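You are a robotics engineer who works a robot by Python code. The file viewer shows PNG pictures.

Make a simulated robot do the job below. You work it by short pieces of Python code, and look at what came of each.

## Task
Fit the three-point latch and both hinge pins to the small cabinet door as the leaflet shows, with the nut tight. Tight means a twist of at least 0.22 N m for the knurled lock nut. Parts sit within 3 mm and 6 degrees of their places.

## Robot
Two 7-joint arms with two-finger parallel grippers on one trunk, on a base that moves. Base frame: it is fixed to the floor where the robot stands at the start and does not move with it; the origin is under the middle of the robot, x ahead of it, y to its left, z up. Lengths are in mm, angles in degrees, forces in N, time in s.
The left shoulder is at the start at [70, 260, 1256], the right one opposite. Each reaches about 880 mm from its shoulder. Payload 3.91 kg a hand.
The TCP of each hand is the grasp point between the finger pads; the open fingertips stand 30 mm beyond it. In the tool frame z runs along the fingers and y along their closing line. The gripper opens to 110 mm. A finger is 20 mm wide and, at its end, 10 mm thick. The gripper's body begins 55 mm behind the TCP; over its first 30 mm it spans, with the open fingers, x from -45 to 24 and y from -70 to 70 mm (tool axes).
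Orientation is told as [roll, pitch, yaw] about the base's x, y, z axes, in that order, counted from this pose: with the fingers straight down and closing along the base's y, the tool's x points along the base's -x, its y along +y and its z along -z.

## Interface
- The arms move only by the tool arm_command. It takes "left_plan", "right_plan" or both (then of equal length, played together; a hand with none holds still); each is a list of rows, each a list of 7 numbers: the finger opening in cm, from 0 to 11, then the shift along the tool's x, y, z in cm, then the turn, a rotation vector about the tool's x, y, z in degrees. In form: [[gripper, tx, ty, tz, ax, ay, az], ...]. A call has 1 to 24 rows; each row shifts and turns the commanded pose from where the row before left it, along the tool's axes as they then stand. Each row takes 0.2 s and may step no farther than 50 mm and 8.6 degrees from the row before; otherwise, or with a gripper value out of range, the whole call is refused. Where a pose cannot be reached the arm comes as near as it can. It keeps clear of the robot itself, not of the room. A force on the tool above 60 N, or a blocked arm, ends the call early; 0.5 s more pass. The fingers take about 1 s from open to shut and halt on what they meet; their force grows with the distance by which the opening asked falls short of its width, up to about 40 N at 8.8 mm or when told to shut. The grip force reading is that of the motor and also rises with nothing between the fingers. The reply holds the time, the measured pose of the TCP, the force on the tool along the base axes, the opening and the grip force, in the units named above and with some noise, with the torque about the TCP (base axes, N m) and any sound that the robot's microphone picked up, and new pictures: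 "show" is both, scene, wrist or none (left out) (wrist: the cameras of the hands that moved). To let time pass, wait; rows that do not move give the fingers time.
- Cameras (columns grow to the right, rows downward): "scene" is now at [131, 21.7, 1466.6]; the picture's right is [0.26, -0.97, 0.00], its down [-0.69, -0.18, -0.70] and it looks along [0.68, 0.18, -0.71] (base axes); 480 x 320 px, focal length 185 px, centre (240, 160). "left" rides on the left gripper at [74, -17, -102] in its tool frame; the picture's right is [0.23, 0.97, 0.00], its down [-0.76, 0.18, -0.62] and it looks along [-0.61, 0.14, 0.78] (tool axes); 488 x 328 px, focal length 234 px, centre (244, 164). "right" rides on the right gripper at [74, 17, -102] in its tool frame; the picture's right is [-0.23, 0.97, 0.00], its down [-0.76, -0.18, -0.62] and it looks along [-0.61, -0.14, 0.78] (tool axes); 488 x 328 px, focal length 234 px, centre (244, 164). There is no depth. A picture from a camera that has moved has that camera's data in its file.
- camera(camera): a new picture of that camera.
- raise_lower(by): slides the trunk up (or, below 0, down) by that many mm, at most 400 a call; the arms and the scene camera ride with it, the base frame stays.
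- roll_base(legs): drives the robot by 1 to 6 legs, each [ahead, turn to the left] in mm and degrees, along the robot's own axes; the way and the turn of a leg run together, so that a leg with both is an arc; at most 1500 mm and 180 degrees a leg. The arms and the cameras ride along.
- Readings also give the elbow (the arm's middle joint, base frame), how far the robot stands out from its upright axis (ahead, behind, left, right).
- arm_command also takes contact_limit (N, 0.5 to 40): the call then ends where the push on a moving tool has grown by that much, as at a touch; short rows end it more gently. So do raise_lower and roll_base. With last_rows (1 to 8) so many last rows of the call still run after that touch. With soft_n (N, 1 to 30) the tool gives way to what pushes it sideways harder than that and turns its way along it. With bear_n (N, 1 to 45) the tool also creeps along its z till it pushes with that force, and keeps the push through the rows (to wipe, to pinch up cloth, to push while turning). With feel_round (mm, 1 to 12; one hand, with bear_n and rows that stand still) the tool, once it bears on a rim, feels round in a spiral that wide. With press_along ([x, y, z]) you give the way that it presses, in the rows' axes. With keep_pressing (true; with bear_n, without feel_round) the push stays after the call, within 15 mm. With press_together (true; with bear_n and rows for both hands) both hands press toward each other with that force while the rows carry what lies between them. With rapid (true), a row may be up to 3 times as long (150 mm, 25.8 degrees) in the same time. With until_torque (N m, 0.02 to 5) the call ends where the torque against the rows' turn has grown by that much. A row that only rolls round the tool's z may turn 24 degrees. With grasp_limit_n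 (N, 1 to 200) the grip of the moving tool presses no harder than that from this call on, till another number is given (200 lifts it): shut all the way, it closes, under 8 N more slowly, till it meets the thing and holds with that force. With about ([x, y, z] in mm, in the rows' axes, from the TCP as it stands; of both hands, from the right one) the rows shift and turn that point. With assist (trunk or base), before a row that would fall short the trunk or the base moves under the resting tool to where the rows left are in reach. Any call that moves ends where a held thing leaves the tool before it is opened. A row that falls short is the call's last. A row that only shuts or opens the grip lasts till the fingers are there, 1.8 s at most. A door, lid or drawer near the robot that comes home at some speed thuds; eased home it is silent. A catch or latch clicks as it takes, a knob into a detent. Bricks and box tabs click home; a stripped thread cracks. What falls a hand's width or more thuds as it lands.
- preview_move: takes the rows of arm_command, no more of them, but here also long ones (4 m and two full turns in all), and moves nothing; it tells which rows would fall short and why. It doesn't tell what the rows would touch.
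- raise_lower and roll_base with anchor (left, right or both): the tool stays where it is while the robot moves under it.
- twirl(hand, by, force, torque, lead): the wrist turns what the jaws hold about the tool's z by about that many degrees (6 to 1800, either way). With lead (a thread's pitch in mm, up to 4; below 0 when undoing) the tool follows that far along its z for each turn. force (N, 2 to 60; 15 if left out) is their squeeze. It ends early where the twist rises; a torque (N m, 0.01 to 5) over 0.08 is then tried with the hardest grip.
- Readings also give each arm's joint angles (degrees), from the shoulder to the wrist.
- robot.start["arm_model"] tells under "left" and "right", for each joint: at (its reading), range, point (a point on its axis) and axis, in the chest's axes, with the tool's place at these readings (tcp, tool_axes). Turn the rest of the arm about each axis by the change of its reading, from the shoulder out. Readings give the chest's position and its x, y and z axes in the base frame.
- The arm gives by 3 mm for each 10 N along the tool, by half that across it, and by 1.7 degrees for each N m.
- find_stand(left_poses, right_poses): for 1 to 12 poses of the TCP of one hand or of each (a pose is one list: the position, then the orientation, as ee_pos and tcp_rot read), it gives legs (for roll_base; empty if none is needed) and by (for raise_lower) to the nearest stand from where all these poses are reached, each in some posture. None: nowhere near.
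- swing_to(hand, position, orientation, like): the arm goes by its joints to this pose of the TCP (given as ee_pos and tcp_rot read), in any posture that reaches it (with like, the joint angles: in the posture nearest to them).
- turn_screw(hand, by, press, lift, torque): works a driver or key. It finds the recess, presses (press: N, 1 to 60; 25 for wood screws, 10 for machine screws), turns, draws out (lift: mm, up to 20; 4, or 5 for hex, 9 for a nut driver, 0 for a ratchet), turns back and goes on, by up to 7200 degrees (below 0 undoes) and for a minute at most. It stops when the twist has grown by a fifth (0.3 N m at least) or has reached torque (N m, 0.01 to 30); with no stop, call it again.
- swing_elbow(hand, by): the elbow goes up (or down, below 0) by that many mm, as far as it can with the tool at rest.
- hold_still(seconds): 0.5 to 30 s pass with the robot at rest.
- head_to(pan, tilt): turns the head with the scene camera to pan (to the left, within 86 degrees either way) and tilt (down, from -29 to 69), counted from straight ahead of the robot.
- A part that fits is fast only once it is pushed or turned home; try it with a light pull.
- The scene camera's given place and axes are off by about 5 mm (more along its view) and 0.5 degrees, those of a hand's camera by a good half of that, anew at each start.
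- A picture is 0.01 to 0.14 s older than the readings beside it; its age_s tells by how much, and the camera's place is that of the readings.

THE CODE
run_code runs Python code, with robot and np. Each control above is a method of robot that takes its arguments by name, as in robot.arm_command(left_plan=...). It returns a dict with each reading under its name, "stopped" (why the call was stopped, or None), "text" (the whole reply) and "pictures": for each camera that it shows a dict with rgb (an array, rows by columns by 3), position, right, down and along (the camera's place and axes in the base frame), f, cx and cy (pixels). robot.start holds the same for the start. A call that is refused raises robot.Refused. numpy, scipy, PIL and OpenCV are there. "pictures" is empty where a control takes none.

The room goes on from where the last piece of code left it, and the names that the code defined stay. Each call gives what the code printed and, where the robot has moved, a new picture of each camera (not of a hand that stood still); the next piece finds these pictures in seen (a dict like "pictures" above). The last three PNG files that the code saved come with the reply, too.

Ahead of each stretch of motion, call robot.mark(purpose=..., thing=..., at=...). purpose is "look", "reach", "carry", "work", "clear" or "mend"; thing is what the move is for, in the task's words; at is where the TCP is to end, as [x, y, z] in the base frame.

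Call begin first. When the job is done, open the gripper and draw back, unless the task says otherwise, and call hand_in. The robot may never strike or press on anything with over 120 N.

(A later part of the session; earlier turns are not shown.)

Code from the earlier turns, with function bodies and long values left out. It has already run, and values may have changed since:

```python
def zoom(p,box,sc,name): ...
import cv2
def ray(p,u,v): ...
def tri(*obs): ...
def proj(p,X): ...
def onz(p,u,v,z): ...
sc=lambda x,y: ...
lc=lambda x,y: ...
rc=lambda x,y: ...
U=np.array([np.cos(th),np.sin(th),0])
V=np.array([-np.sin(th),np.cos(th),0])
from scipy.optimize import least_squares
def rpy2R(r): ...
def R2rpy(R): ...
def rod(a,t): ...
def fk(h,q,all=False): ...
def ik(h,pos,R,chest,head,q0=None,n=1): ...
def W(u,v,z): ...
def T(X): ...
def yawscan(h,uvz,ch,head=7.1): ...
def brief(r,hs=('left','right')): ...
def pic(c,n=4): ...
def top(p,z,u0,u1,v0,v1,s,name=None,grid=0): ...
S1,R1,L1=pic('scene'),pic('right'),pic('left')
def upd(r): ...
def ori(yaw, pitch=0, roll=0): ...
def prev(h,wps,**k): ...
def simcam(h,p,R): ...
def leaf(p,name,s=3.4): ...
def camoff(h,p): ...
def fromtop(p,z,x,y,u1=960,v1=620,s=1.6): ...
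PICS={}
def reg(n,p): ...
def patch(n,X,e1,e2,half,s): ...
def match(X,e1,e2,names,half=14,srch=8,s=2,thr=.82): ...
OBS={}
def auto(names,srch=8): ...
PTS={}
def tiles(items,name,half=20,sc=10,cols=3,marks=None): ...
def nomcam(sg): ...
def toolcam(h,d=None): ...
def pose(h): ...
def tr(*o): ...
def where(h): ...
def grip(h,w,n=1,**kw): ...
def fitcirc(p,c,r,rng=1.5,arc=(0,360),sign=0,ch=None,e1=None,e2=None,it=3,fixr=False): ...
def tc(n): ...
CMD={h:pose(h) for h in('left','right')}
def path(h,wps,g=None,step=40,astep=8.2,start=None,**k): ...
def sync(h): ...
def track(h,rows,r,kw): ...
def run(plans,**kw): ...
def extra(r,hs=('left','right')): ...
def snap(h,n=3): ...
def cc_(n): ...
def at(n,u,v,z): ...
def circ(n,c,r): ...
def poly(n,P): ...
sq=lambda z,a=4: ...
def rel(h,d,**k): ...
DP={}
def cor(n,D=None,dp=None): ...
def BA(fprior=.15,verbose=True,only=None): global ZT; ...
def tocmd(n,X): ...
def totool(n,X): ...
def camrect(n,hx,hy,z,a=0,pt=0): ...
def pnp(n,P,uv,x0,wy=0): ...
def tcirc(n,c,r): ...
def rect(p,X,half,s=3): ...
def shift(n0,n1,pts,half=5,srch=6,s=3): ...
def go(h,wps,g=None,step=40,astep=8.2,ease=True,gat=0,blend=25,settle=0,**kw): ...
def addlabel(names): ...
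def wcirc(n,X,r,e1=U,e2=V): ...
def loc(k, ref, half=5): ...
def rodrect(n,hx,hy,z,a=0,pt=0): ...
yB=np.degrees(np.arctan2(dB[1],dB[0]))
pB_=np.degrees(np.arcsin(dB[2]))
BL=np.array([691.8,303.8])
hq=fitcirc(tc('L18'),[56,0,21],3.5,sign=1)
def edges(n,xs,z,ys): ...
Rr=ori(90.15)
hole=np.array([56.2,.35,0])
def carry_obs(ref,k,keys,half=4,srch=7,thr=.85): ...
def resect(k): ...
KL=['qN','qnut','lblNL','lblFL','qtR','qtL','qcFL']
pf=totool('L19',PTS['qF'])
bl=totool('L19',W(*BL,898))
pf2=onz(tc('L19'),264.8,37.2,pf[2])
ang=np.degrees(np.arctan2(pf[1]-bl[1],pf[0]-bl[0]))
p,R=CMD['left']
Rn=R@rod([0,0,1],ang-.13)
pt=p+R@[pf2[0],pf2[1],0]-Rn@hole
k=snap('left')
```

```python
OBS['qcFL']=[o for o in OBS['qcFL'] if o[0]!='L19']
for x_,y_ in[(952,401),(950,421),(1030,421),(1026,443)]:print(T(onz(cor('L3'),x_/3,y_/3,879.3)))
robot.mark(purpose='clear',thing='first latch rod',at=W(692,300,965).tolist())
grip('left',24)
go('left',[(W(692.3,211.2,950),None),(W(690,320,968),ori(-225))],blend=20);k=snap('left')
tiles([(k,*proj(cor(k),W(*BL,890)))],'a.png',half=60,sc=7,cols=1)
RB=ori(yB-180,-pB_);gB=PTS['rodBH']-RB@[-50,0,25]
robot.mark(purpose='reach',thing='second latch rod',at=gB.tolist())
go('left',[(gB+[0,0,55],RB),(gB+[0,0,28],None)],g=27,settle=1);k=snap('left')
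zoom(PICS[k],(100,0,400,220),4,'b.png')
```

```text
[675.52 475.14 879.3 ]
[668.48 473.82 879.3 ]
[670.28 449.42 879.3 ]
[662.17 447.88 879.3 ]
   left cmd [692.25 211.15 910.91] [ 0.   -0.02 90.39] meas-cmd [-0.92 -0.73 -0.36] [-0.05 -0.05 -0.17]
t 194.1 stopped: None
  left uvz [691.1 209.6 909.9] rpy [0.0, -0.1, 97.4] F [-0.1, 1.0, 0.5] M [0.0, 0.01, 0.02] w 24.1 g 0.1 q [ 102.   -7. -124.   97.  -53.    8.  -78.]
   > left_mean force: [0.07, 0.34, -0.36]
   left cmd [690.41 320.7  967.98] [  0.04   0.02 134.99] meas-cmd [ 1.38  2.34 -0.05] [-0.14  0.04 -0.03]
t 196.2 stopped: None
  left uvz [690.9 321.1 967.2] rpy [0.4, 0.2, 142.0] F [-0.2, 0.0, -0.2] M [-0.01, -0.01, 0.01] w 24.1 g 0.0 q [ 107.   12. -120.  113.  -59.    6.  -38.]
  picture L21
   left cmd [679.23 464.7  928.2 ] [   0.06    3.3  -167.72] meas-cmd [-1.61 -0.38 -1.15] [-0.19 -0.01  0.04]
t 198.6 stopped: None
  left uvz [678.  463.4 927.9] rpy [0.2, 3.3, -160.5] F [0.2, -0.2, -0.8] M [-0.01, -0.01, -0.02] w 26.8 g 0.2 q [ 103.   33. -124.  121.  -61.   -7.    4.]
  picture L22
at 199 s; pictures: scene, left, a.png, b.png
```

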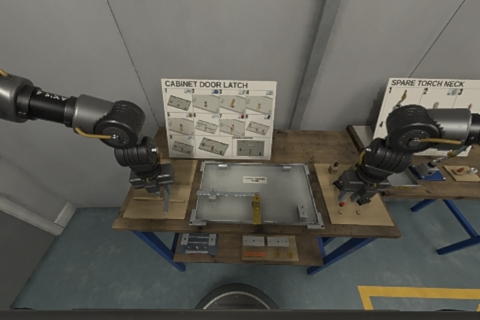

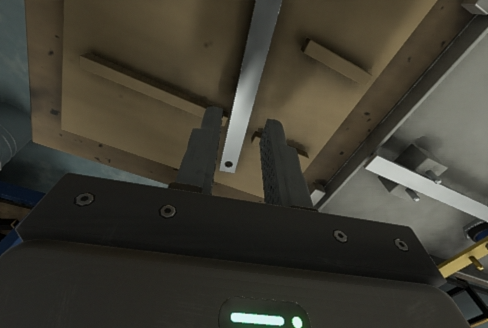

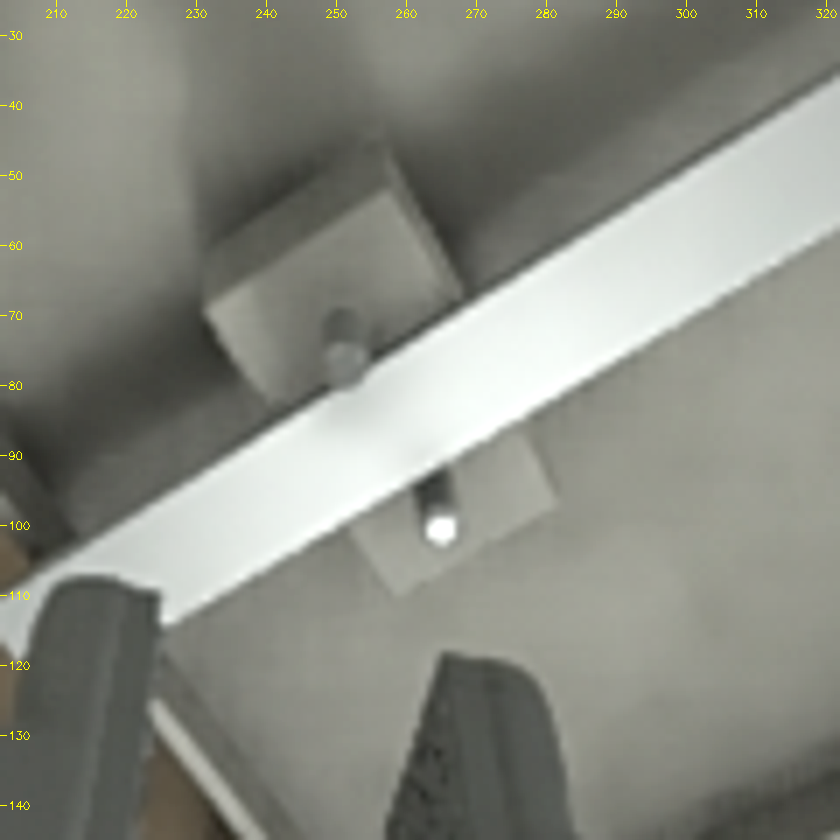

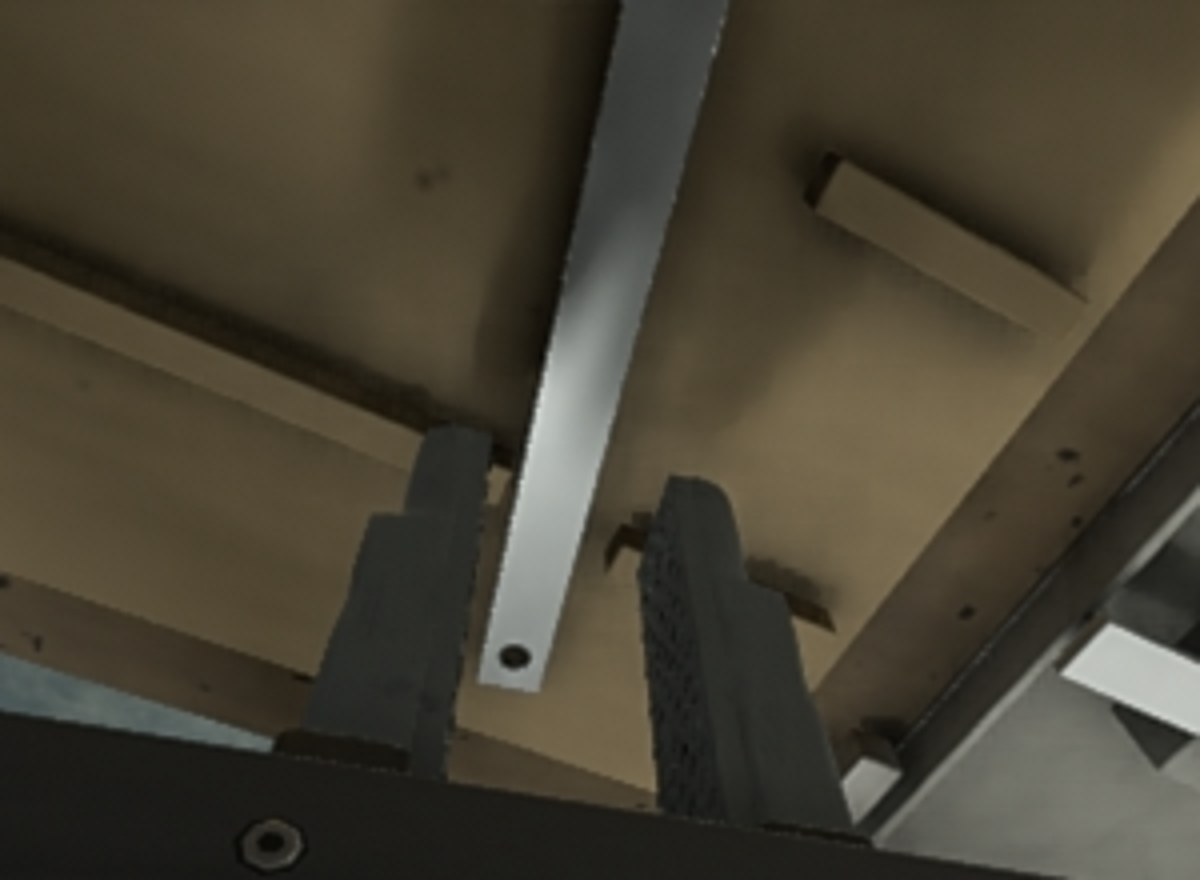

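```python
OBS['stLF'].append(('L21',251.3,76.5));OBS['stLN'].append(('L21',265,100.6));OBS['bLFR'].append(('L21',257.3,52));OBS['bLNR'].append(('L21',281.8,97))
OBS['bLNL']=[('L21',259.2,110.2),('L9',246/3,120/3),('R28',126/3,476/3)]
OBS['rodBH'].append(('L22',228.6,164.2))
OBS['rbat1']=[('L22',100+844/4,161/4),('L3',1134/3,168/3)];OBS['rbat2']=[('L22',100+816/4,209/4),('L3',1122/3,204/3)]
OBS['rspot']=[('L22',100+424/4,181/4),('L3',873/3,268/3),('L2',678/3,185/3),('L10',434/3,436/3)]
BA(only=('st','r','bL'))
hb=totool('L22',PTS['rodBH']);fb=totool('L22',(PTS['rodBFL']+PTS['rodBFR'])/2);print(hb,fb)
edges('L22',[60,40,20,0,-20,-40],hb[2],[-7,7])
print(onz(tc('L22'),100+510/4,472/4,hb[2]-4),onz(tc('L22'),100+422/4,435/4,hb[2]-4))
```

```text
scene [ 1.8  -2.82  0.2   0.3   0.18 -0.2   0.  ] sd [4.4  4.32 5.13 0.39 0.38 0.5  0.27]
left [ 1.32  0.41 -2.91 -0.29  0.02  0.07 -0.11] sd [0.21 0.25 0.36 0.08 0.07 0.05 0.13]
right [-1.14 -2.27  4.   -0.01 -0.2  -0.01  0.07] sd [0.17 0.21 0.33 0.07 0.06 0.05 0.12]
ZT 860.56 0.45 npts 206 {'L0': (23, 0.38), 'L1': (39, 0.09), 'L10': (12, 0.14), 'L11': (5, 0.2), 'L15': (8, 0.16), 'L18': (8, 0.23), 'L19': (7, 0.16), 'L2': (35, 0.15), 'L21': (5, 0.26), 'L22': (4, 0.09), 'L3': (13, 0.17), 'L5': (1, 0.13), 'L7': (2, 0.08), 'L9': (13, 0.44), 'R0': (13, 0.27), 'R1': (110, 0.08), 'R10': (9, 0.06), 'R11': (8, 0.14), 'R12': (6, 0.11), 'R13': (2, 0.1), 'R15': (7, 0.08), 'R16': (7, 0.07), 'R17': (7, 0.04), 'R18': (9, 0.13), 'R2': (88, 0.08), 'R21': (10, 0.11), 'R22': (7, 0.07), 'R23': (7, 0.05), 'R24': (11, 0.07), 'R28': (15, 0.21), 'R29': (13, 0.23), 'R4': (41, 0.12), 'R5': (36, 0.1), 'R6': (34, 0.1), 'R7': (25, 0.16), 'R8': (12, 0.11), 'R9': (10, 0.07), 'S1': (1, 0.03)}
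ring [ 797.97 -112.71  873.95] [0.12 0.12 0.13 0.29 0.06]
rodBH [632.22 454.61 872.97] [0.29 0.25 0.16 0.1 ]
rodBFL [830.57 504.17 883.17] [0.09 0.08]
rodBFR [833.21 491.65 885.89] [0.12 0.17]
rodAH [827.33 422.21 882.17] [0.04 0.09 0.09]
stLF [702.68 304.17 897.53] [0.88 0.58 0.46 0.16 0.9 ]
stLN [681.13 304.81 896.9 ] [0.79 0.33 0.74 0.12]
stRF [647.71   3.61 898.07] [0.23 0.16 0.44 0.06 0.97]
stRN [626.5    3.4  897.87] [0.12 0.23 0.5  0.11 1.03]
bLNR [671.7  292.8  885.03] [0.25 1.05 1.23 0.5 ]
bLFR [712.6  293.4  884.15] [0.32 0.19 0.26]
bLNL [671.54 315.   886.19] [0.13 0.27 0.2 ]
rbat1 [741.37 445.35 872.56] [0.08 0.15]
rbat2 [733.83 446.69 876.42] [0.11 0.13]
rspot [709.71 504.06 867.8 ] [0.08 0.15 0.26 0.23]
[-49.91  -0.43  51.51] [154.75  -0.09  51.69]
60 [-7.5  6.7] -0.4
40 [-7.45  6.65] -0.4
20 [-7.3   6.55] -0.38
0 [-7.3   6.55] -0.38
-20 [-7.25  6.55] -0.35
-40 [-7.3  6.5] -0.4
[-4.87 -9.65 47.51] [ -1.29 -26.01  47.51]
at 199 s; pictures: none, as the robot has not moved
```

```python
p,R=CMD['left']
go('left',[(p+R@[11,-.4,10],None),(p+R@[11,-.4,26.3],None)],g=22,step=8,blend=4,contact_limit=3,settle=1);k=snap('left')
zoom(PICS[k],(100,0,400,220),4,'b.png');tiles([(k,226,186)],'a.png',half=20,sc=15,cols=1)
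edges(k,[60,40,20,0,-20,-40],25,[-7,7])
```

```text
left cmd [691.65 467.33 902.74] [   0.05    3.28 -167.68] meas-cmd [ 0.95 -1.31  0.55] [0.   0.09 0.13]
t 200.6 stopped: None
  left uvz [692.8 465.  904.1] rpy [0.2, 3.3, -160.5] F [0.8, -0.4, 0.0] M [0.01, -0.04, 0.0] w 22.2 g 0.1 q [  99.   33. -124.  116.  -60.   -8.    0.]
  picture L23
60 [-8.95  5.1 ] -1.92
40 [-8.55  5.15] -1.7
20 [-8.9   5.15] -1.88
0 [-8.75  5.15] -1.8
-20 [-8.7  5.2] -1.75
-40 [-7.75  5.2 ] -1.27
at 201 s; pictures: scene, left, b.png, a.png
```

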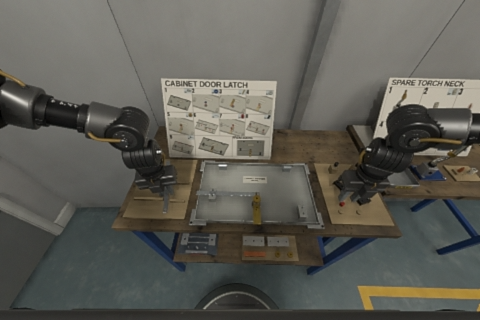

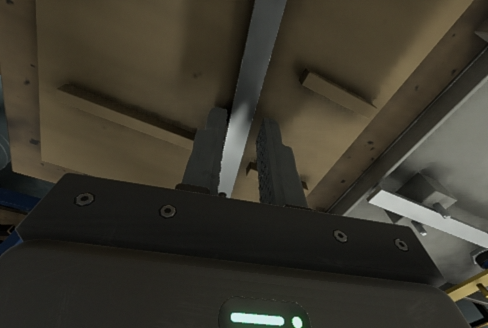

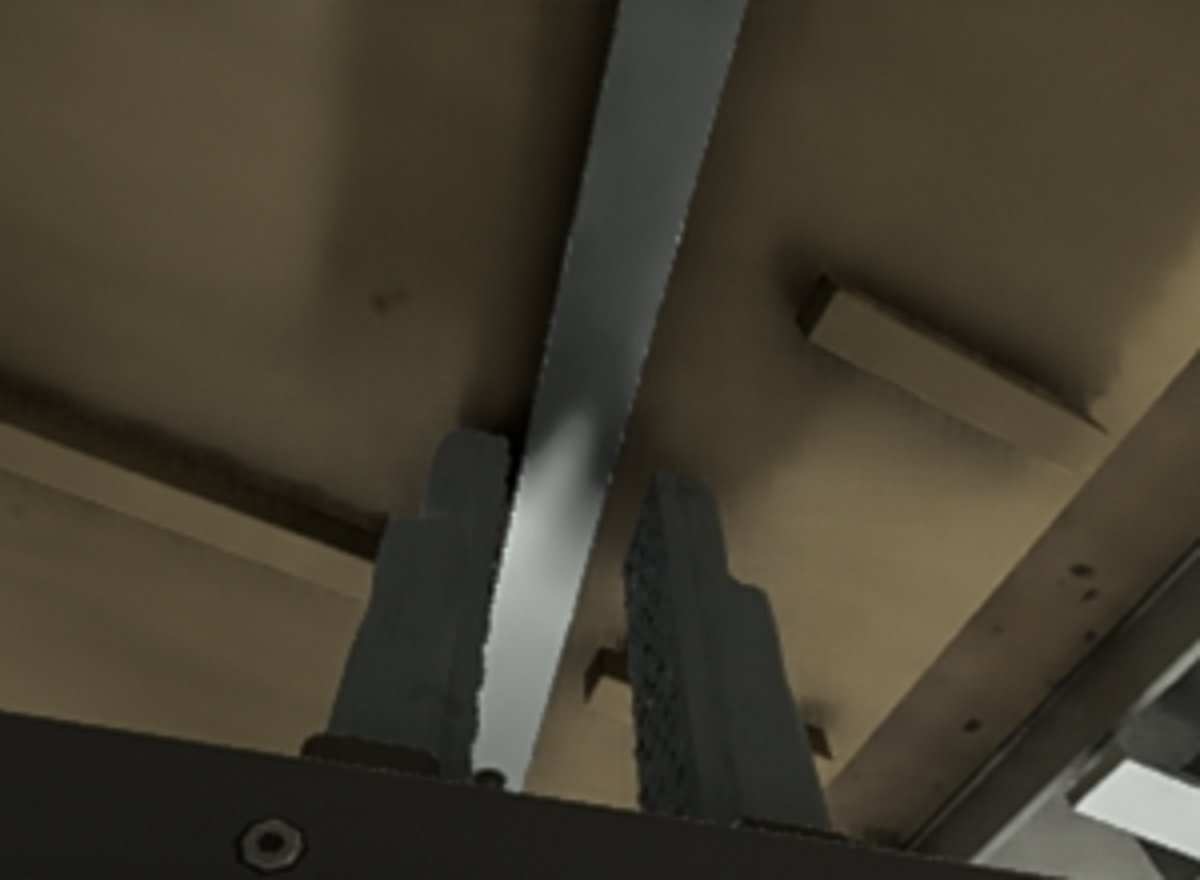

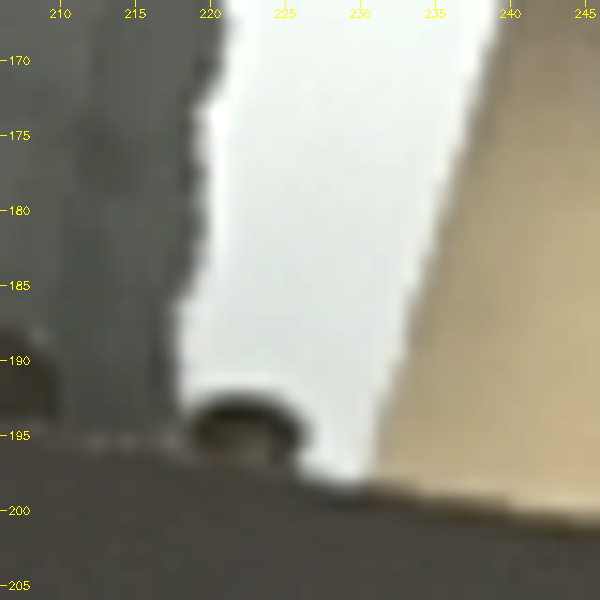

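```python
OBS['rodBH'].append(('L23',222.3,195));OBS['rbat1'].append(('L23',100+839/4,287/4));OBS['rbat2'].append(('L23',100+808/4,341/4));OBS['rspot'].append(('L23',100+381/4,303/4))
resect('L23');hb=totool('L23',PTS['rodBH']);print(hb,onz(tc('L23'),222.3,195,hb[2]))
run({'left':[[1.85,0,-.17,0,0,0,0],[0,0,0,0,0,0,0]]});k=snap('left')
carry_obs('L23',k,['rbat1','rbat2','rspot']);DP[k]=DP['L23'];resect(k);print(totool(k,PTS['rodBH']))
edges(k,[60,40,20],25.5,[-7,7]);edges(k,[-20,-40,-55],25.5,[7]);kg=k
PN=np.array([637.0,153.8]);BR=np.array([637.15,3.5])
robot.mark(purpose='carry',thing='second latch rod',at=W(637,92,914).tolist())
go('left',[(W(692,462,975),None),(W(660,200,972),ori(-255)),(W(650,100,962),ori(-269.9)),(W(650,97,948),None)],blend=25,settle=1);k=snap('left')
edges(k,[60,40,20],25.5,[-7,7]);edges(k,[-20,-40,-55],25.5,[7])
zoom(PICS[k],(0,0,488,240),3,'b.png');tiles([(kg,230,186),(k,230,186,[circ(k,(*PN,898.5),2.2)])],'a.png',half=24,sc=14,cols=2)
```

```text
resect L23 [0.59 0.58 0.95 0.   0.01 0.01] {'rodBH': 0.26, 'rbat1': 0.2, 'rbat2': 0.26, 'rspot': 0.28}
[-61.96  -2.22  26.28] [-62.15  -2.05  26.28]
   left cmd [691.31 468.58 902.64] [   0.08    3.27 -167.67] meas-cmd [ 0.07 -1.36 -0.33] [-0.1   0.    0.03]
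t 201.3 stopped: None
  left uvz [691.9 466.9 902.4] rpy [0.2, 3.3, -160.5] F [0.3, -0.1, 0.9] M [0.04, -0.04, 0.01] w 13.0 g 40.3 q [  99.   33. -124.  116.  -60.   -9.    0.]
  picture L24
  resect L24 [ 0.42  0.54  0.06 -0.02  0.03 -0.06] {'rbat1': 0.11, 'rbat2': 0.32, 'rspot': 0.33}
[-61.76  -0.65  26.29]
60 [-7.25  6.9 ] -0.17
40 [-7.25  6.9 ] -0.17
20 [-7.4  7. ] -0.2
-20 [6.95] 6.95
-40 [7.] 7.0
-55 [6.95] 6.95
   left cmd [649.74  97.2  947.7 ] [ 0.02  0.03 90.17] meas-cmd [-0.88  0.66 -1.  ] [-0.1   0.08  0.24]
t 205.2 stopped: None
  left uvz [648.2  97.7 947.3] rpy [0.0, 0.2, 97.5] F [0.6, 0.4, -0.8] M [0.02, 0.01, 0.0] w 13.0 g 40.0 q [ 104.  -21. -116.   88.  -59.   14.  -71.]
  picture L25
60 [-6.35  6.8 ] 0.23
40 [-6.8   6.85] 0.02
20 [-6.9   6.85] -0.03
-20 [7.15] 7.15
-40 [7.05] 7.05
-55 [6.75] 6.75
at 205 s; pictures: scene, left, b.png, a.png
```

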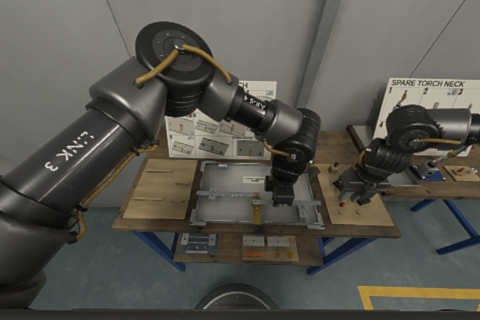

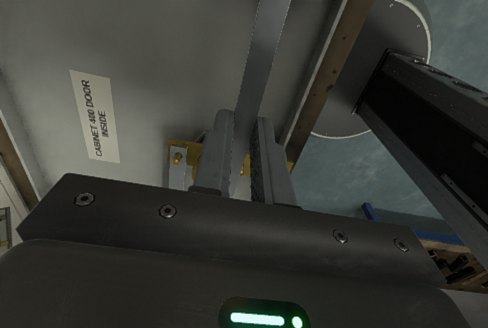

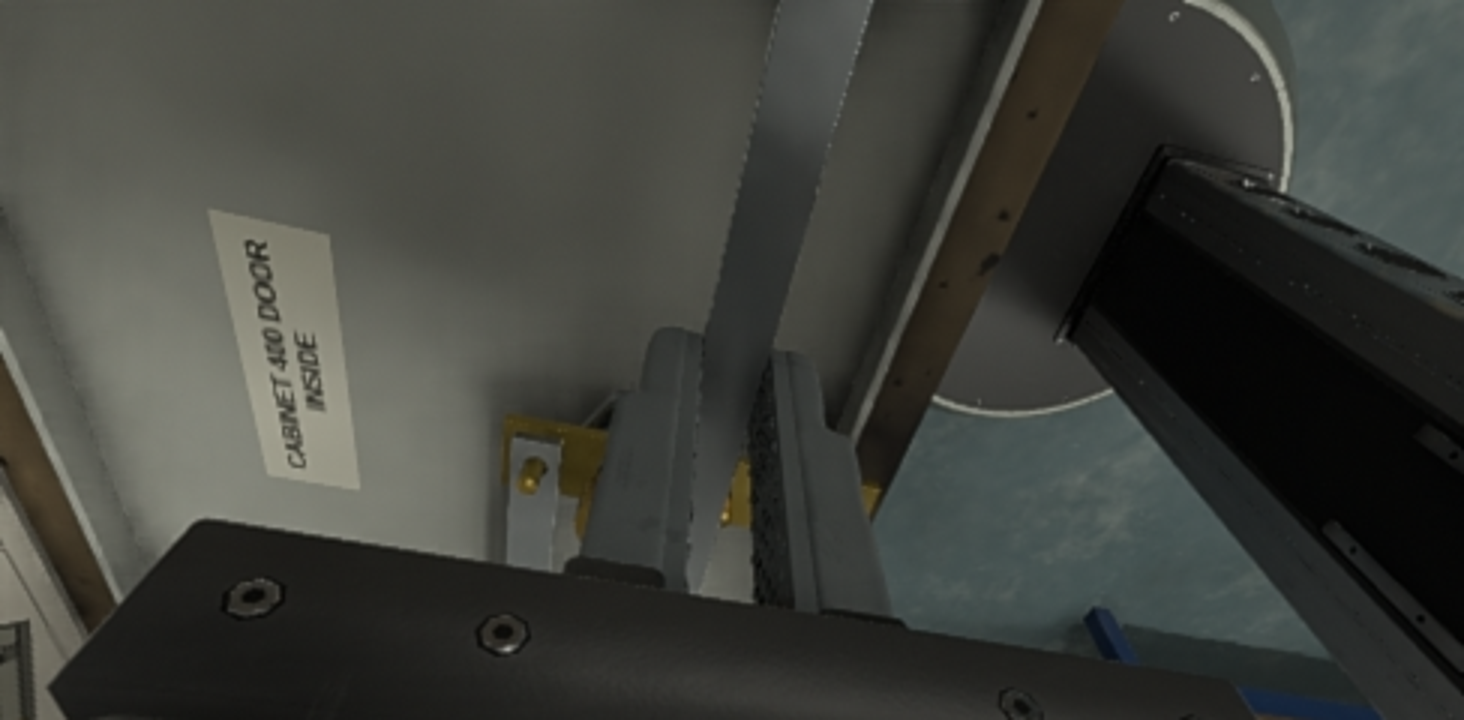

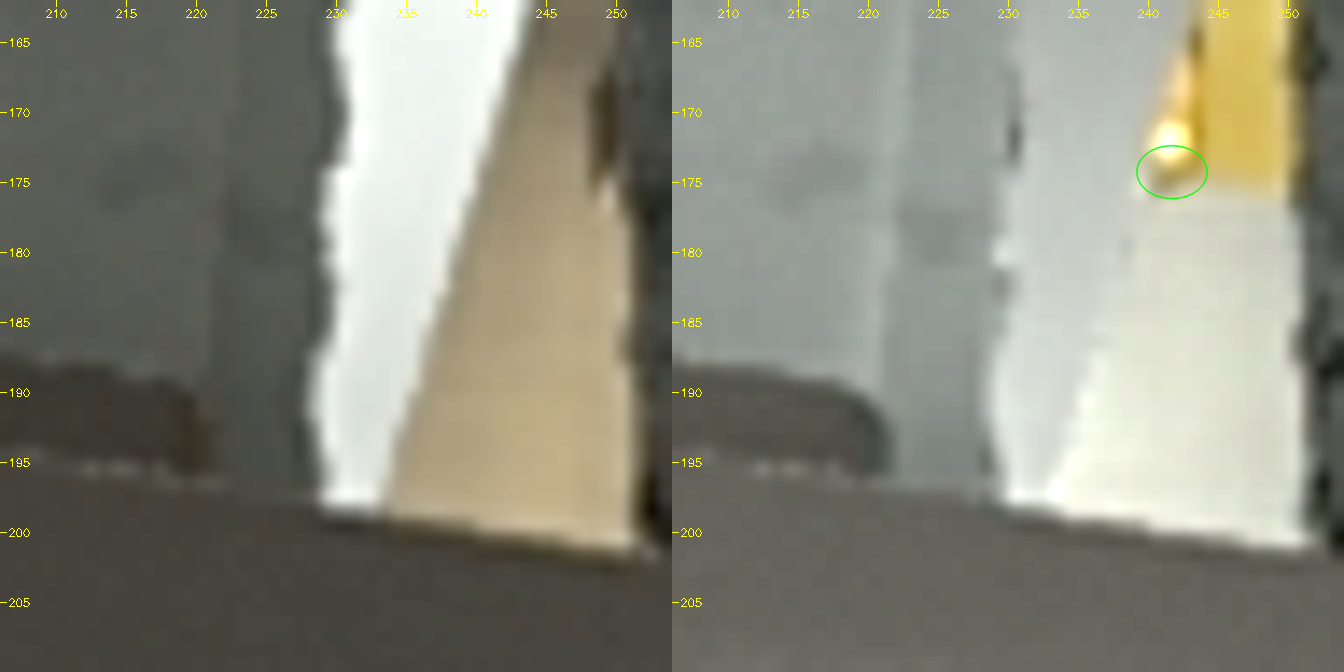

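```python
for q,uv in dict(lblFR=(207/3,209/3),lblNR=(330/3,234/3),lblNL=(360/3,490/3),lblFL=(267/3,476/3),qF=(528/3,487/3),qN=(241.3,173.3)).items():OBS[q].append(('L25',*uv))
resect('L25');carry_obs('R24','L25',['x_lbl%d'%i for i in range(7)],half=6,srch=3,thr=.8);BA(only=('q',))
PTS['qN'][2]
pn=W(*PN,898.5);print(totool('L25',pn),totool('L25',PTS['qN']),T(tocmd('L25',pn)),T(tocmd('L25',W(*BR,898.5))))
a,b=T(tocmd('L25',pn)),T(tocmd('L25',W(*BR,898.5)));yw=np.degrees(np.arctan2(a[1]-b[1],a[0]-b[0]));print(yw)
holeB=np.array([-61.9,-.15,0]);Rr=ori(yw);pt=W(a[0],a[1],a[2]+29.3+3)-Rr@holeB
prev('left',[(pt,Rr),(pt-[0,0,16],None)])
tiles([('L25',*proj(cor('L25'),PTS[q]),[proj(cor('L25'),PTS[q])]) for q in('qF','qN','lblNR','qcFR')],'a.png',half=12,sc=14,cols=4)
```

```text
resect L25 [-0.32  1.1  -0.38  0.03  0.07  0.11] {'lblNR': 0.22, 'lblFR': 0.51, 'qF': 0.37, 'qN': 1.9, 'lblNL': 0.57, 'lblFL': 0.42}
scene [ 1.8  -2.81  0.19  0.3   0.18 -0.2   0.  ] sd [4.4  4.33 5.13 0.39 0.38 0.5  0.27]
left [ 1.31  0.47 -2.97 -0.28  0.03  0.08 -0.11] sd [0.21 0.24 0.35 0.08 0.06 0.05 0.13]
right [-1.14 -2.26  4.08 -0.   -0.19 -0.    0.07] sd [0.17 0.2  0.32 0.07 0.06 0.05 0.11]
ZT 860.44 0.44 npts 206 {'L0': (23, 0.38), 'L1': (39, 0.09), 'L10': (12, 0.14), 'L11': (5, 0.22), 'L15': (8, 0.16), 'L18': (8, 0.23), 'L19': (7, 0.13), 'L2': (35, 0.15), 'L21': (5, 0.25), 'L22': (4, 0.13), 'L23': (4, 0.13), 'L24': (3, 0.11), 'L25': (13, 0.11), 'L3': (13, 0.19), 'L5': (1, 0.13), 'L7': (2, 0.08), 'L9': (13, 0.42), 'R0': (13, 0.27), 'R1': (110, 0.08), 'R10': (9, 0.05), 'R11': (8, 0.18), 'R12': (6, 0.13), 'R13': (2, 0.1), 'R15': (7, 0.07), 'R16': (7, 0.06), 'R17': (7, 0.04), 'R18': (9, 0.12), 'R2': (88, 0.08), 'R21': (10, 0.11), 'R22': (7, 0.07), 'R23': (7, 0.05), 'R24': (11, 0.08), 'R28': (15, 0.22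), 'R29': (13, 0.27), 'R4': (41, 0.12), 'R5': (36, 0.09), 'R6': (34, 0.09), 'R7': (25, 0.17), 'R8': (12, 0.11), 'R9': (10, 0.06), 'S1': (1, 0.03)}
qF [692.62 154.54 898.  ] [0.21 0.14 0.28 0.19 0.13 0.06]
qN [636.23 154.07 898.19] [0.54 0.27 0.25 0.27 0.35]
qnut [664.68 154.31 908.71] [0.18 0.34 0.09 0.25 0.13]
qcFR [702.16 142.37 883.93] [0.22 0.43 0.32 0.45]
qcFL [702.46 166.23 885.1 ] [0.09 0.23 0.5 ]
qtR [588.57 141.99 884.05] [0.11 0.13 0.09]
qtL [588.11 166.29 883.49] [0.06 0.18 0.26]
[-56.    11.41  49.16] [-56.28  12.18  49.47] [638.14 153.14 898.51] [637.82   2.85 898.37]
89.87840035096208
1 every row is in reach
at 205 s; pictures: scene, a.png
```

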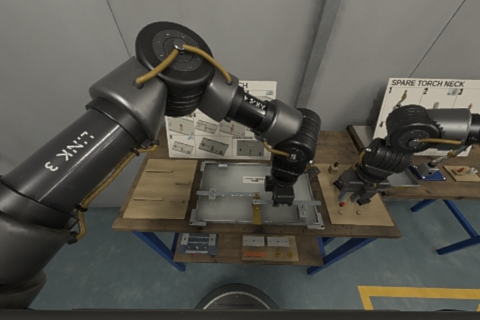

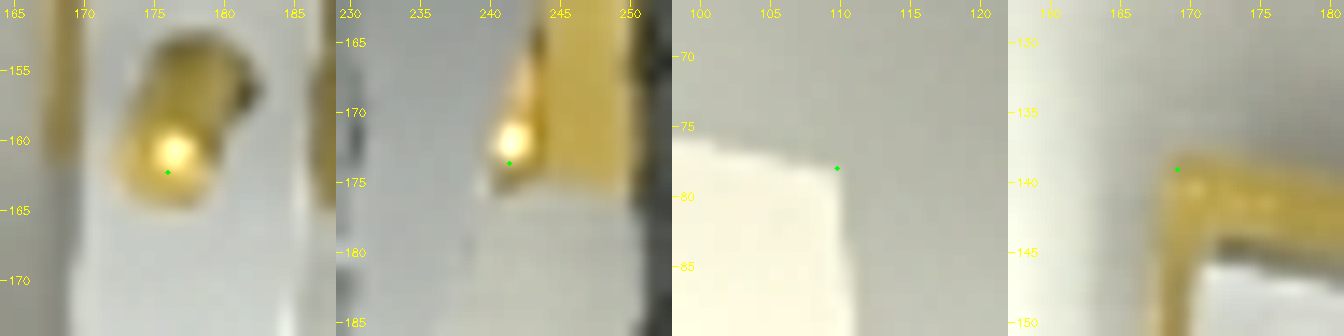

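```python
PN=T(PTS['qN'])[:2];PF=T(PTS['qF'])[:2]
def rodtarget(k):
    a,b=T(tocmd(k,PTS['qN'])),T(tocmd(k,W(*BR,898.2)));yw=np.degrees(np.arctan2(a[1]-b[1],a[0]-b[0]));Rr=ori(yw)
    print('pin in tool',totool(k,PTS['qN']),'block',totool(k,W(*BR,898.2)),yw);return W(a[0],a[1],a[2]+29.3)-Rr@holeB,Rr
pt,Rr=rodtarget('L25')
go('left',[(pt+[0,0,16],Rr),(pt+[0,0,3],None)],step=7,blend=4,settle=1,contact_limit=3);k=snap('left')
LB=['lblFR','lblNR','lblNL','lblFL']+['x_lbl%d'%i for i in range(7)]
carry_obs('L25',k,LB,half=6);carry_obs('L25',k,['qF'],half=4,srch=3);resect(k);pt,Rr=rodtarget(k)
zoom(PICS[k],(0,0,488,240),3,'b.png')
```

```text
pin in tool [-56.28  12.18  49.47] block [94.29 12.18 49.68] 90.17085597433505
   left cmd [637.04  91.56 930.63] [ 0.02  0.05 90.24] meas-cmd [-1.21  0.16  0.42] [-0.16  0.07  0.25]
t 206.7 stopped: None
  left uvz [636.5  91.6 931.2] rpy [0.0, 0.2, 97.5] F [-1.0, -0.6, -1.4] M [0.04, -0.03, 0.02] w 13.0 g 39.2 q [ 102.  -23. -117.   88.  -59.   12.  -70.]
  picture L26
  no lblNL 0.66
  no lblFL 0.63
  resect L26 [-0.82  0.18  0.07 -0.01  0.01 -0.04] {'lblNR': 0.13, 'lblFR': 0.26, 'x_lbl0': 0.13, 'x_lbl1': 0.13, 'x_lbl2': 0.07, 'x_lbl3': 0.2, 'x_lbl4': 0.04, 'x_lbl5': 0.1, 'x_lbl6': 0.17, 'qF': 0.2}
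pin in tool [-62.12   0.18  32.63] block [88.46  0.45 33.01] 90.14171279015017
at 207 s; pictures: scene, left, b.png
```

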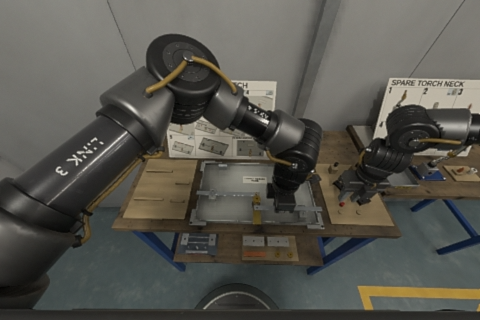

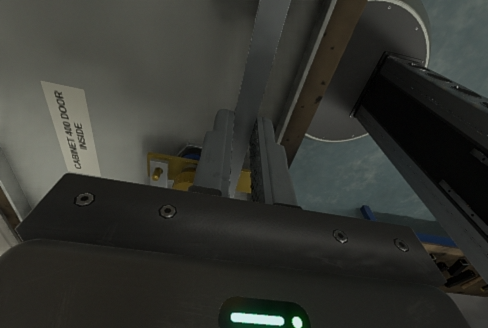

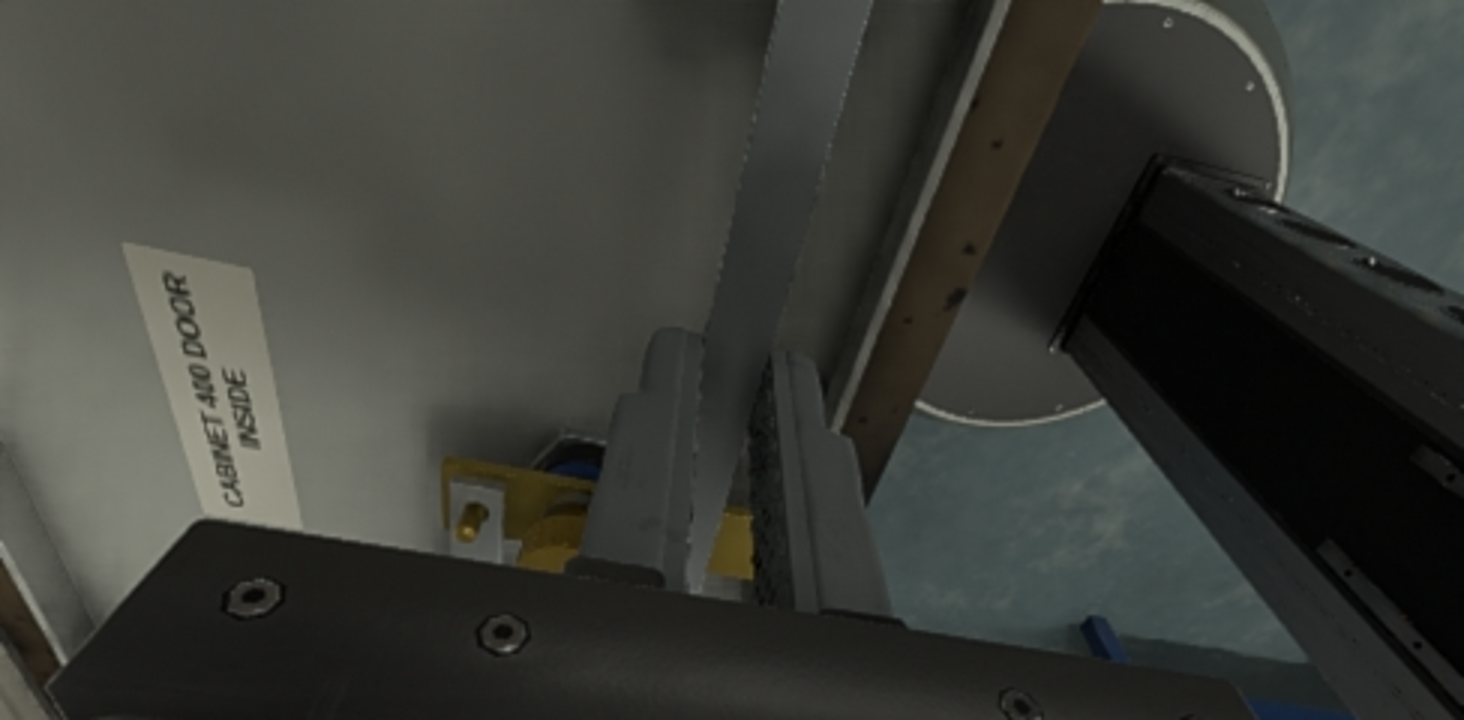

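```python
r=go('left',[(pt+[0,0,1.5],Rr),(pt-[0,0,16],None)],step=1.7,ease=False,blend=.3,contact_limit=3);k=snap('left')
carry_obs('L26',k,LB,half=6);carry_obs('L26',k,['qF'],half=4,srch=3);resect(k);pt,Rr=rodtarget(k)
kr=snap('right');tiles([(kr,90,185)],'a.png',half=55,sc=8,cols=1)
```

```text
left cmd [636.72  91.72 928.43] [ 0.    0.02 90.04] meas-cmd [ 0.45 -0.11  0.  ] [-0.06  0.01 -0.33]
t 208.1 stopped: stopped in row 5 (left hand): the force on the tool changed by as much as was asked; the commanded pose now lies on the row's line, as far along as the tool got
  left uvz [636.5  89.5 927.9] rpy [-0.1, -0.1, 97.0] F [0.1, 0.5, -0.7] M [0.08, -0.01, 0.02] w 13.0 g 39.7 q [ 101.  -23. -117.   88.  -59.   12.  -70.]
  picture L27
  no qF 0.85
  resect L27 [ 1.48 -0.3  -1.13 -0.08  0.07 -0.04] {'lblNR': 0.44, 'lblFR': 0.05, 'x_lbl0': 0.22, 'x_lbl1': 0.44, 'x_lbl2': 0.2, 'x_lbl3': 0.44, 'x_lbl4': 0.4, 'x_lbl5': 0.52, 'x_lbl6': 0.5, 'lblNL': 2.77, 'lblFL': 2.76}
pin in tool [-63.56  -0.5   31.07] block [87.   -1.73 31.02] 90.51037165693899
  picture R30
at 208 s; pictures: scene, left, a.png
```

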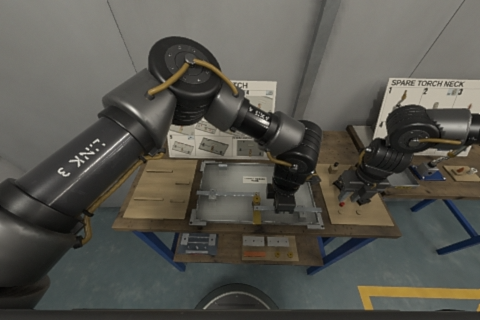

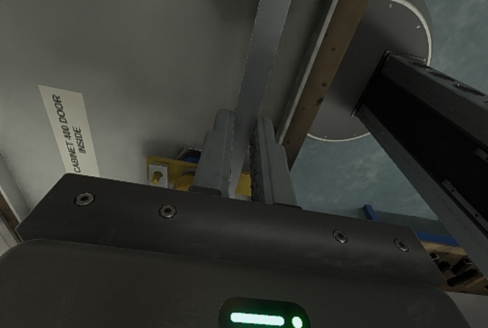

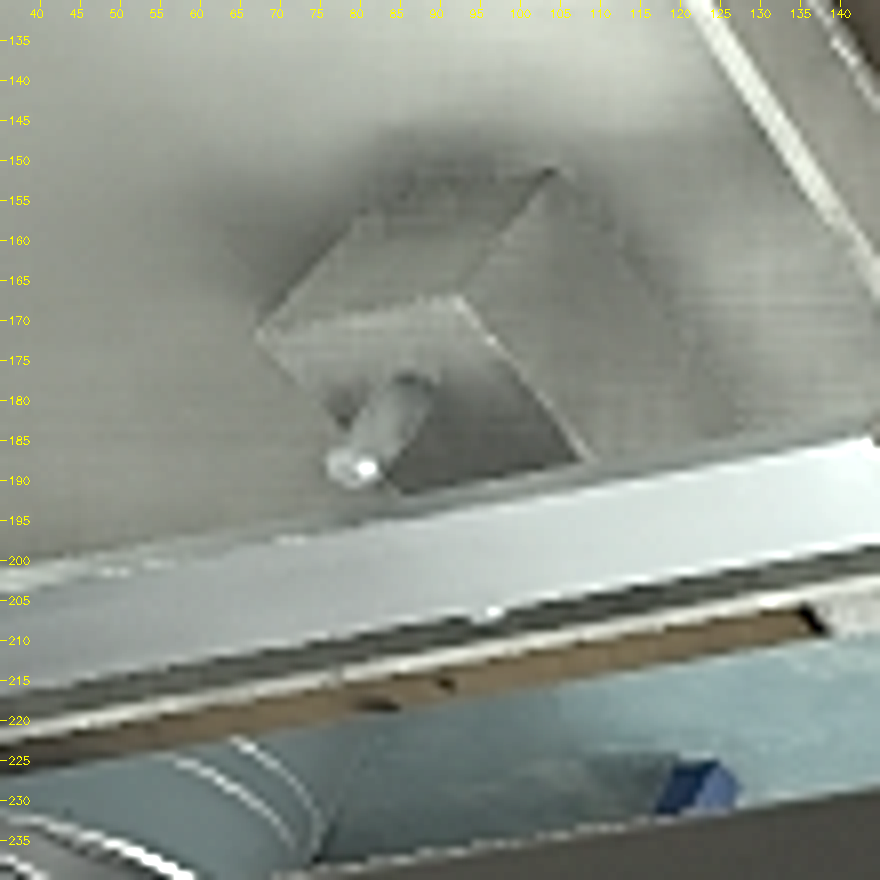

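```python
def drop(k,keys):
    for q in keys:OBS[q]=[o for o in OBS[q] if o[0]!=k]
drop('L27',['lblNL','lblFL']);LB=['lblFR','lblNR']+['x_lbl%d'%i for i in range(6)]
carry_obs('L26','L27',['qF'],half=4,srch=3,thr=.75);resect('L27');pt,Rr=rodtarget('L27')
r=go('left',[(pt+[0,0,1.5],Rr),(pt-[0,0,16],None)],step=1.5,ease=False,blend=.1,contact_limit=3);k=snap('left')
carry_obs('L26',k,LB,half=6);carry_obs('L26',k,['qF'],half=4,srch=3,thr=.75);resect(k);pt,Rr=rodtarget(k)
kr=snap('right');tiles([(kr,90,185)],'a.png',half=55,sc=8,cols=1)
```

```text
resect L27 [ 0.1  -0.51  0.75  0.01  0.06 -0.01] {'lblNR': 0.25, 'lblFR': 0.21, 'x_lbl0': 0.06, 'x_lbl1': 0.21, 'x_lbl2': 0.05, 'x_lbl3': 0.26, 'x_lbl4': 0.03, 'x_lbl5': 0.12, 'x_lbl6': 0.17, 'qF': 0.16}
pin in tool [-62.45   0.7   29.26] block [88.11 -0.59 29.43] 90.53408475003187
   left cmd [636.31  93.31 928.72] [ 0.01 -0.03 90.5 ] meas-cmd [-0.31  3.49  0.  ] [ 0.09  0.04 -0.11]
t 209.3 stopped: stopped in row 3 (left hand): the force on the tool changed by as much as was asked; the commanded pose now lies on the row's line, as far along as the tool got
  left uvz [635.5  94.  928.6] rpy [0.0, -0.1, 97.4] F [0.6, 0.2, -0.7] M [0.0, 0.04, 0.0] w 13.0 g 40.1 q [ 102.  -23. -117.   88.  -59.   12.  -69.]
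  picture L28
  resect L28 [-0.03 -1.06 -0.99  0.03 -0.    0.01] {'lblNR': 0.14, 'lblFR': 0.31, 'x_lbl0': 0.14, 'x_lbl1': 0.13, 'x_lbl2': 0.09, 'x_lbl3': 0.24, 'x_lbl4': 0.12, 'x_lbl5': 0.09, 'qF': 0.06}
pin in tool [-59.74  -0.21  30.66] block [90.83 -0.04 30.5 ] 90.4336519178171
  picture R31
at 209 s; pictures: scene, a.png
```

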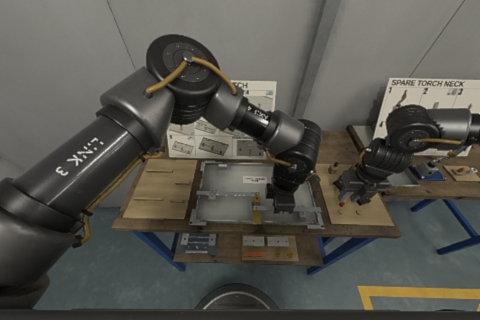

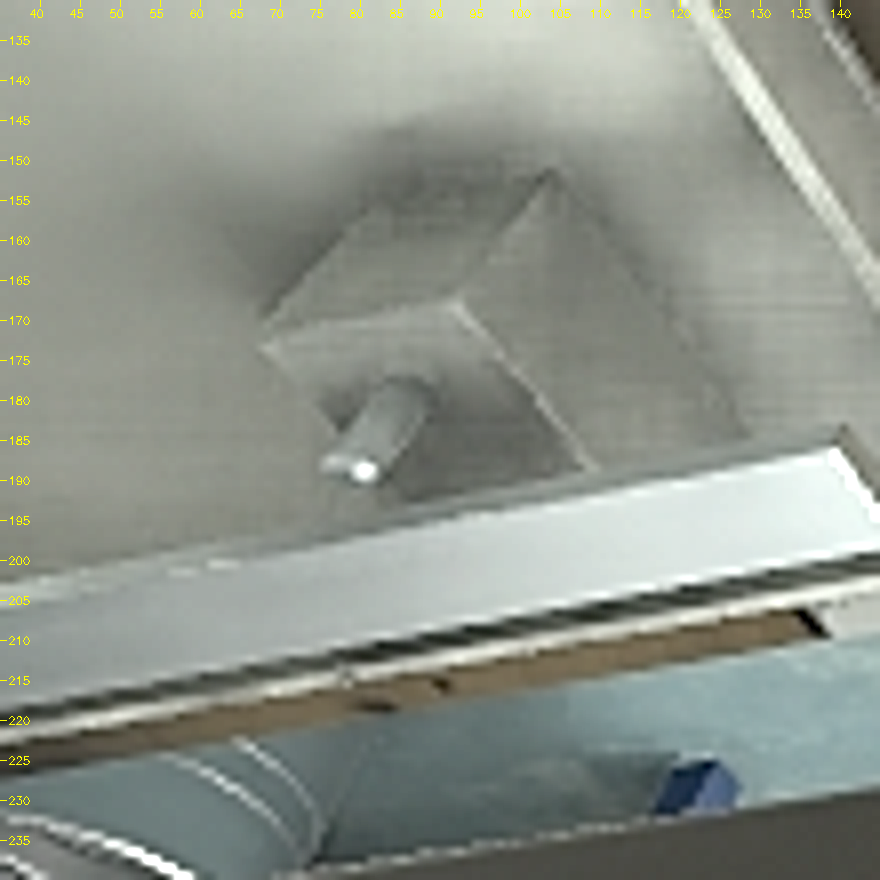

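```python
r=run({'left':[[0,.05,0,0,0,0,0]]*4+[[0,0,0,0,0,0,0]]*5},bear_n=3);k=snap('left')
carry_obs('L26',k,LB,half=6);carry_obs('L26',k,['qF'],half=4,srch=3,thr=.75);resect(k);pt,Rr=rodtarget(k)
edges(k,[60,40,20],25.5,[-7,7]);edges(k,[-20,-40,-55],25.5,[7])
kr=snap('right');tiles([(kr,100,185)],'a.png',half=55,sc=8,cols=1)
```

```text
left cmd [635.15  92.78 923.94] [-0.11 -0.14 90.2 ] meas-cmd [-1.17  1.46 -4.78] [ 0.11 -0.12 -0.31]
t 211.4 stopped: None
  left uvz [637.4  92.4 924.9] rpy [-0.1, -0.1, 97.3] F [2.3, 0.0, -0.1] M [0.05, -0.09, -0.15] w 13.0 g 40.5 q [ 101.  -23. -117.   88.  -59.   11.  -70.]
   > left_mean force: [1.13, 0.07, -0.2]
  picture L29
  no qF 0.62
  resect L29 [-1.22 -0.07 -1.34  0.02 -0.03 -0.02] {'lblNR': 0.16, 'lblFR': 0.28, 'x_lbl0': 0.12, 'x_lbl1': 0.16, 'x_lbl2': 0.11, 'x_lbl3': 0.25, 'x_lbl4': 0.08, 'x_lbl5': 0.1}
pin in tool [-61.85   0.24  26.86] block [88.73 -0.18 26.53] 90.35499930466678
60 [-7.1  7. ] -0.05
40 [-6.55  7.15] 0.3
20 [-6.8   6.75] -0.02
-20 [7.1] 7.1
-40 [7.15] 7.15
-55 [7.] 7.0
  picture R32
at 211 s; pictures: scene, left, a.png
```

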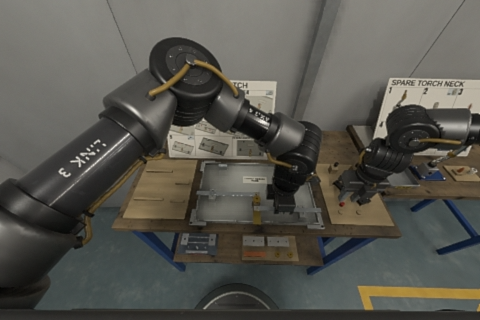

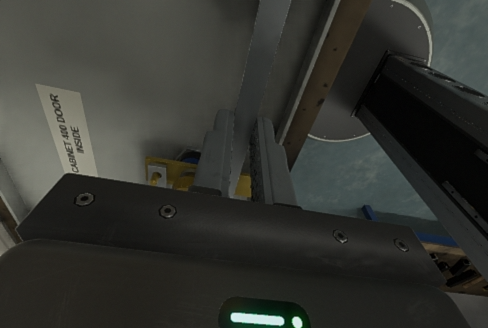

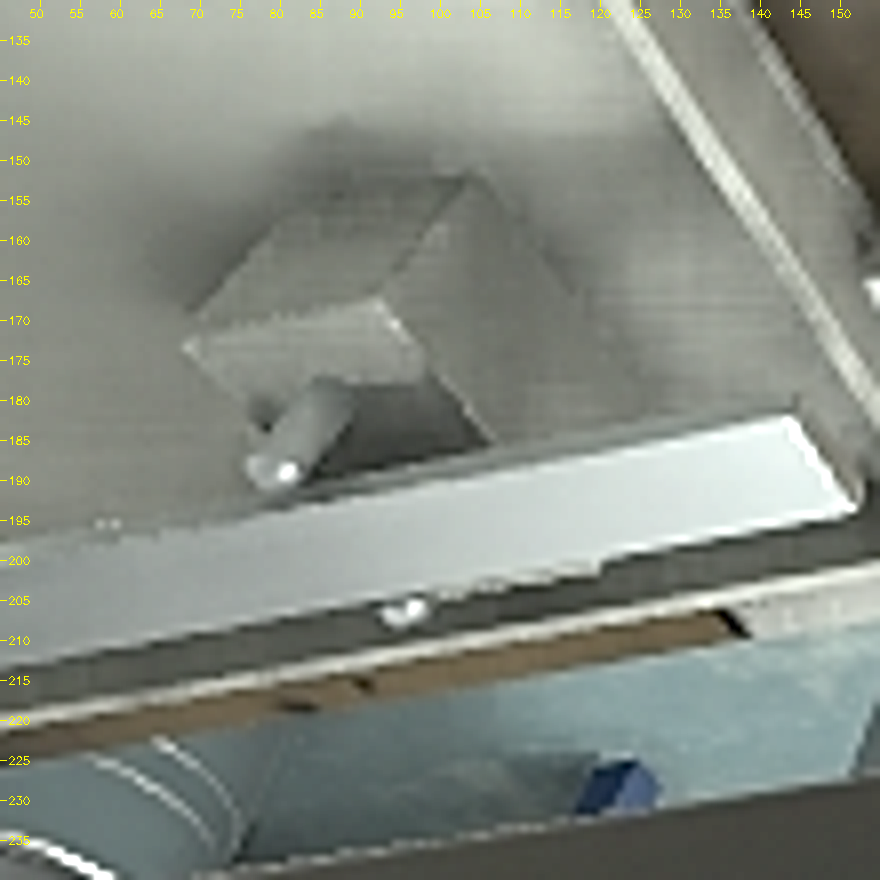

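```python
r=run({'left':[[0,0,0,0,0,0,0]]*9},bear_n=3.5);k=snap('left')
carry_obs('L29',k,LB[:6],half=6);carry_obs('L29',k,['qF'],half=4,srch=3,thr=.75);resect(k);pt,Rr=rodtarget(k)
kr=snap('right');tiles([(kr,100,185)],'a.png',half=55,sc=8,cols=1)
```

```text
left cmd [636.62  92.31 915.47] [-0.13 -0.01 90.32] meas-cmd [ 1.47 -0.47 -8.47] [-0.13 -0.02  0.12]
t 213.5 stopped: None
  left uvz [636.6  91.1 916.9] rpy [0.0, 0.0, 97.4] F [1.0, 0.2, 0.1] M [0.0, -0.04, -0.04] w 13.0 g 39.4 q [ 100.  -23. -118.   87.  -58.   10.  -70.]
   > left_mean force: [1.24, 0.29, -0.68]
  picture L30
  no qF 0.42
  resect L30 [-0.2   0.13 -0.48  0.01  0.01 -0.01] {'lblNR': 0.2, 'lblFR': 0.31, 'x_lbl0': 0.14, 'x_lbl1': 0.18, 'x_lbl2': 0.06, 'x_lbl3': 0.35}
pin in tool [-61.94   0.3   17.72] block [88.63  0.26 17.73] 90.33240379091923
  picture R33
at 214 s; pictures: scene, left, a.png
```

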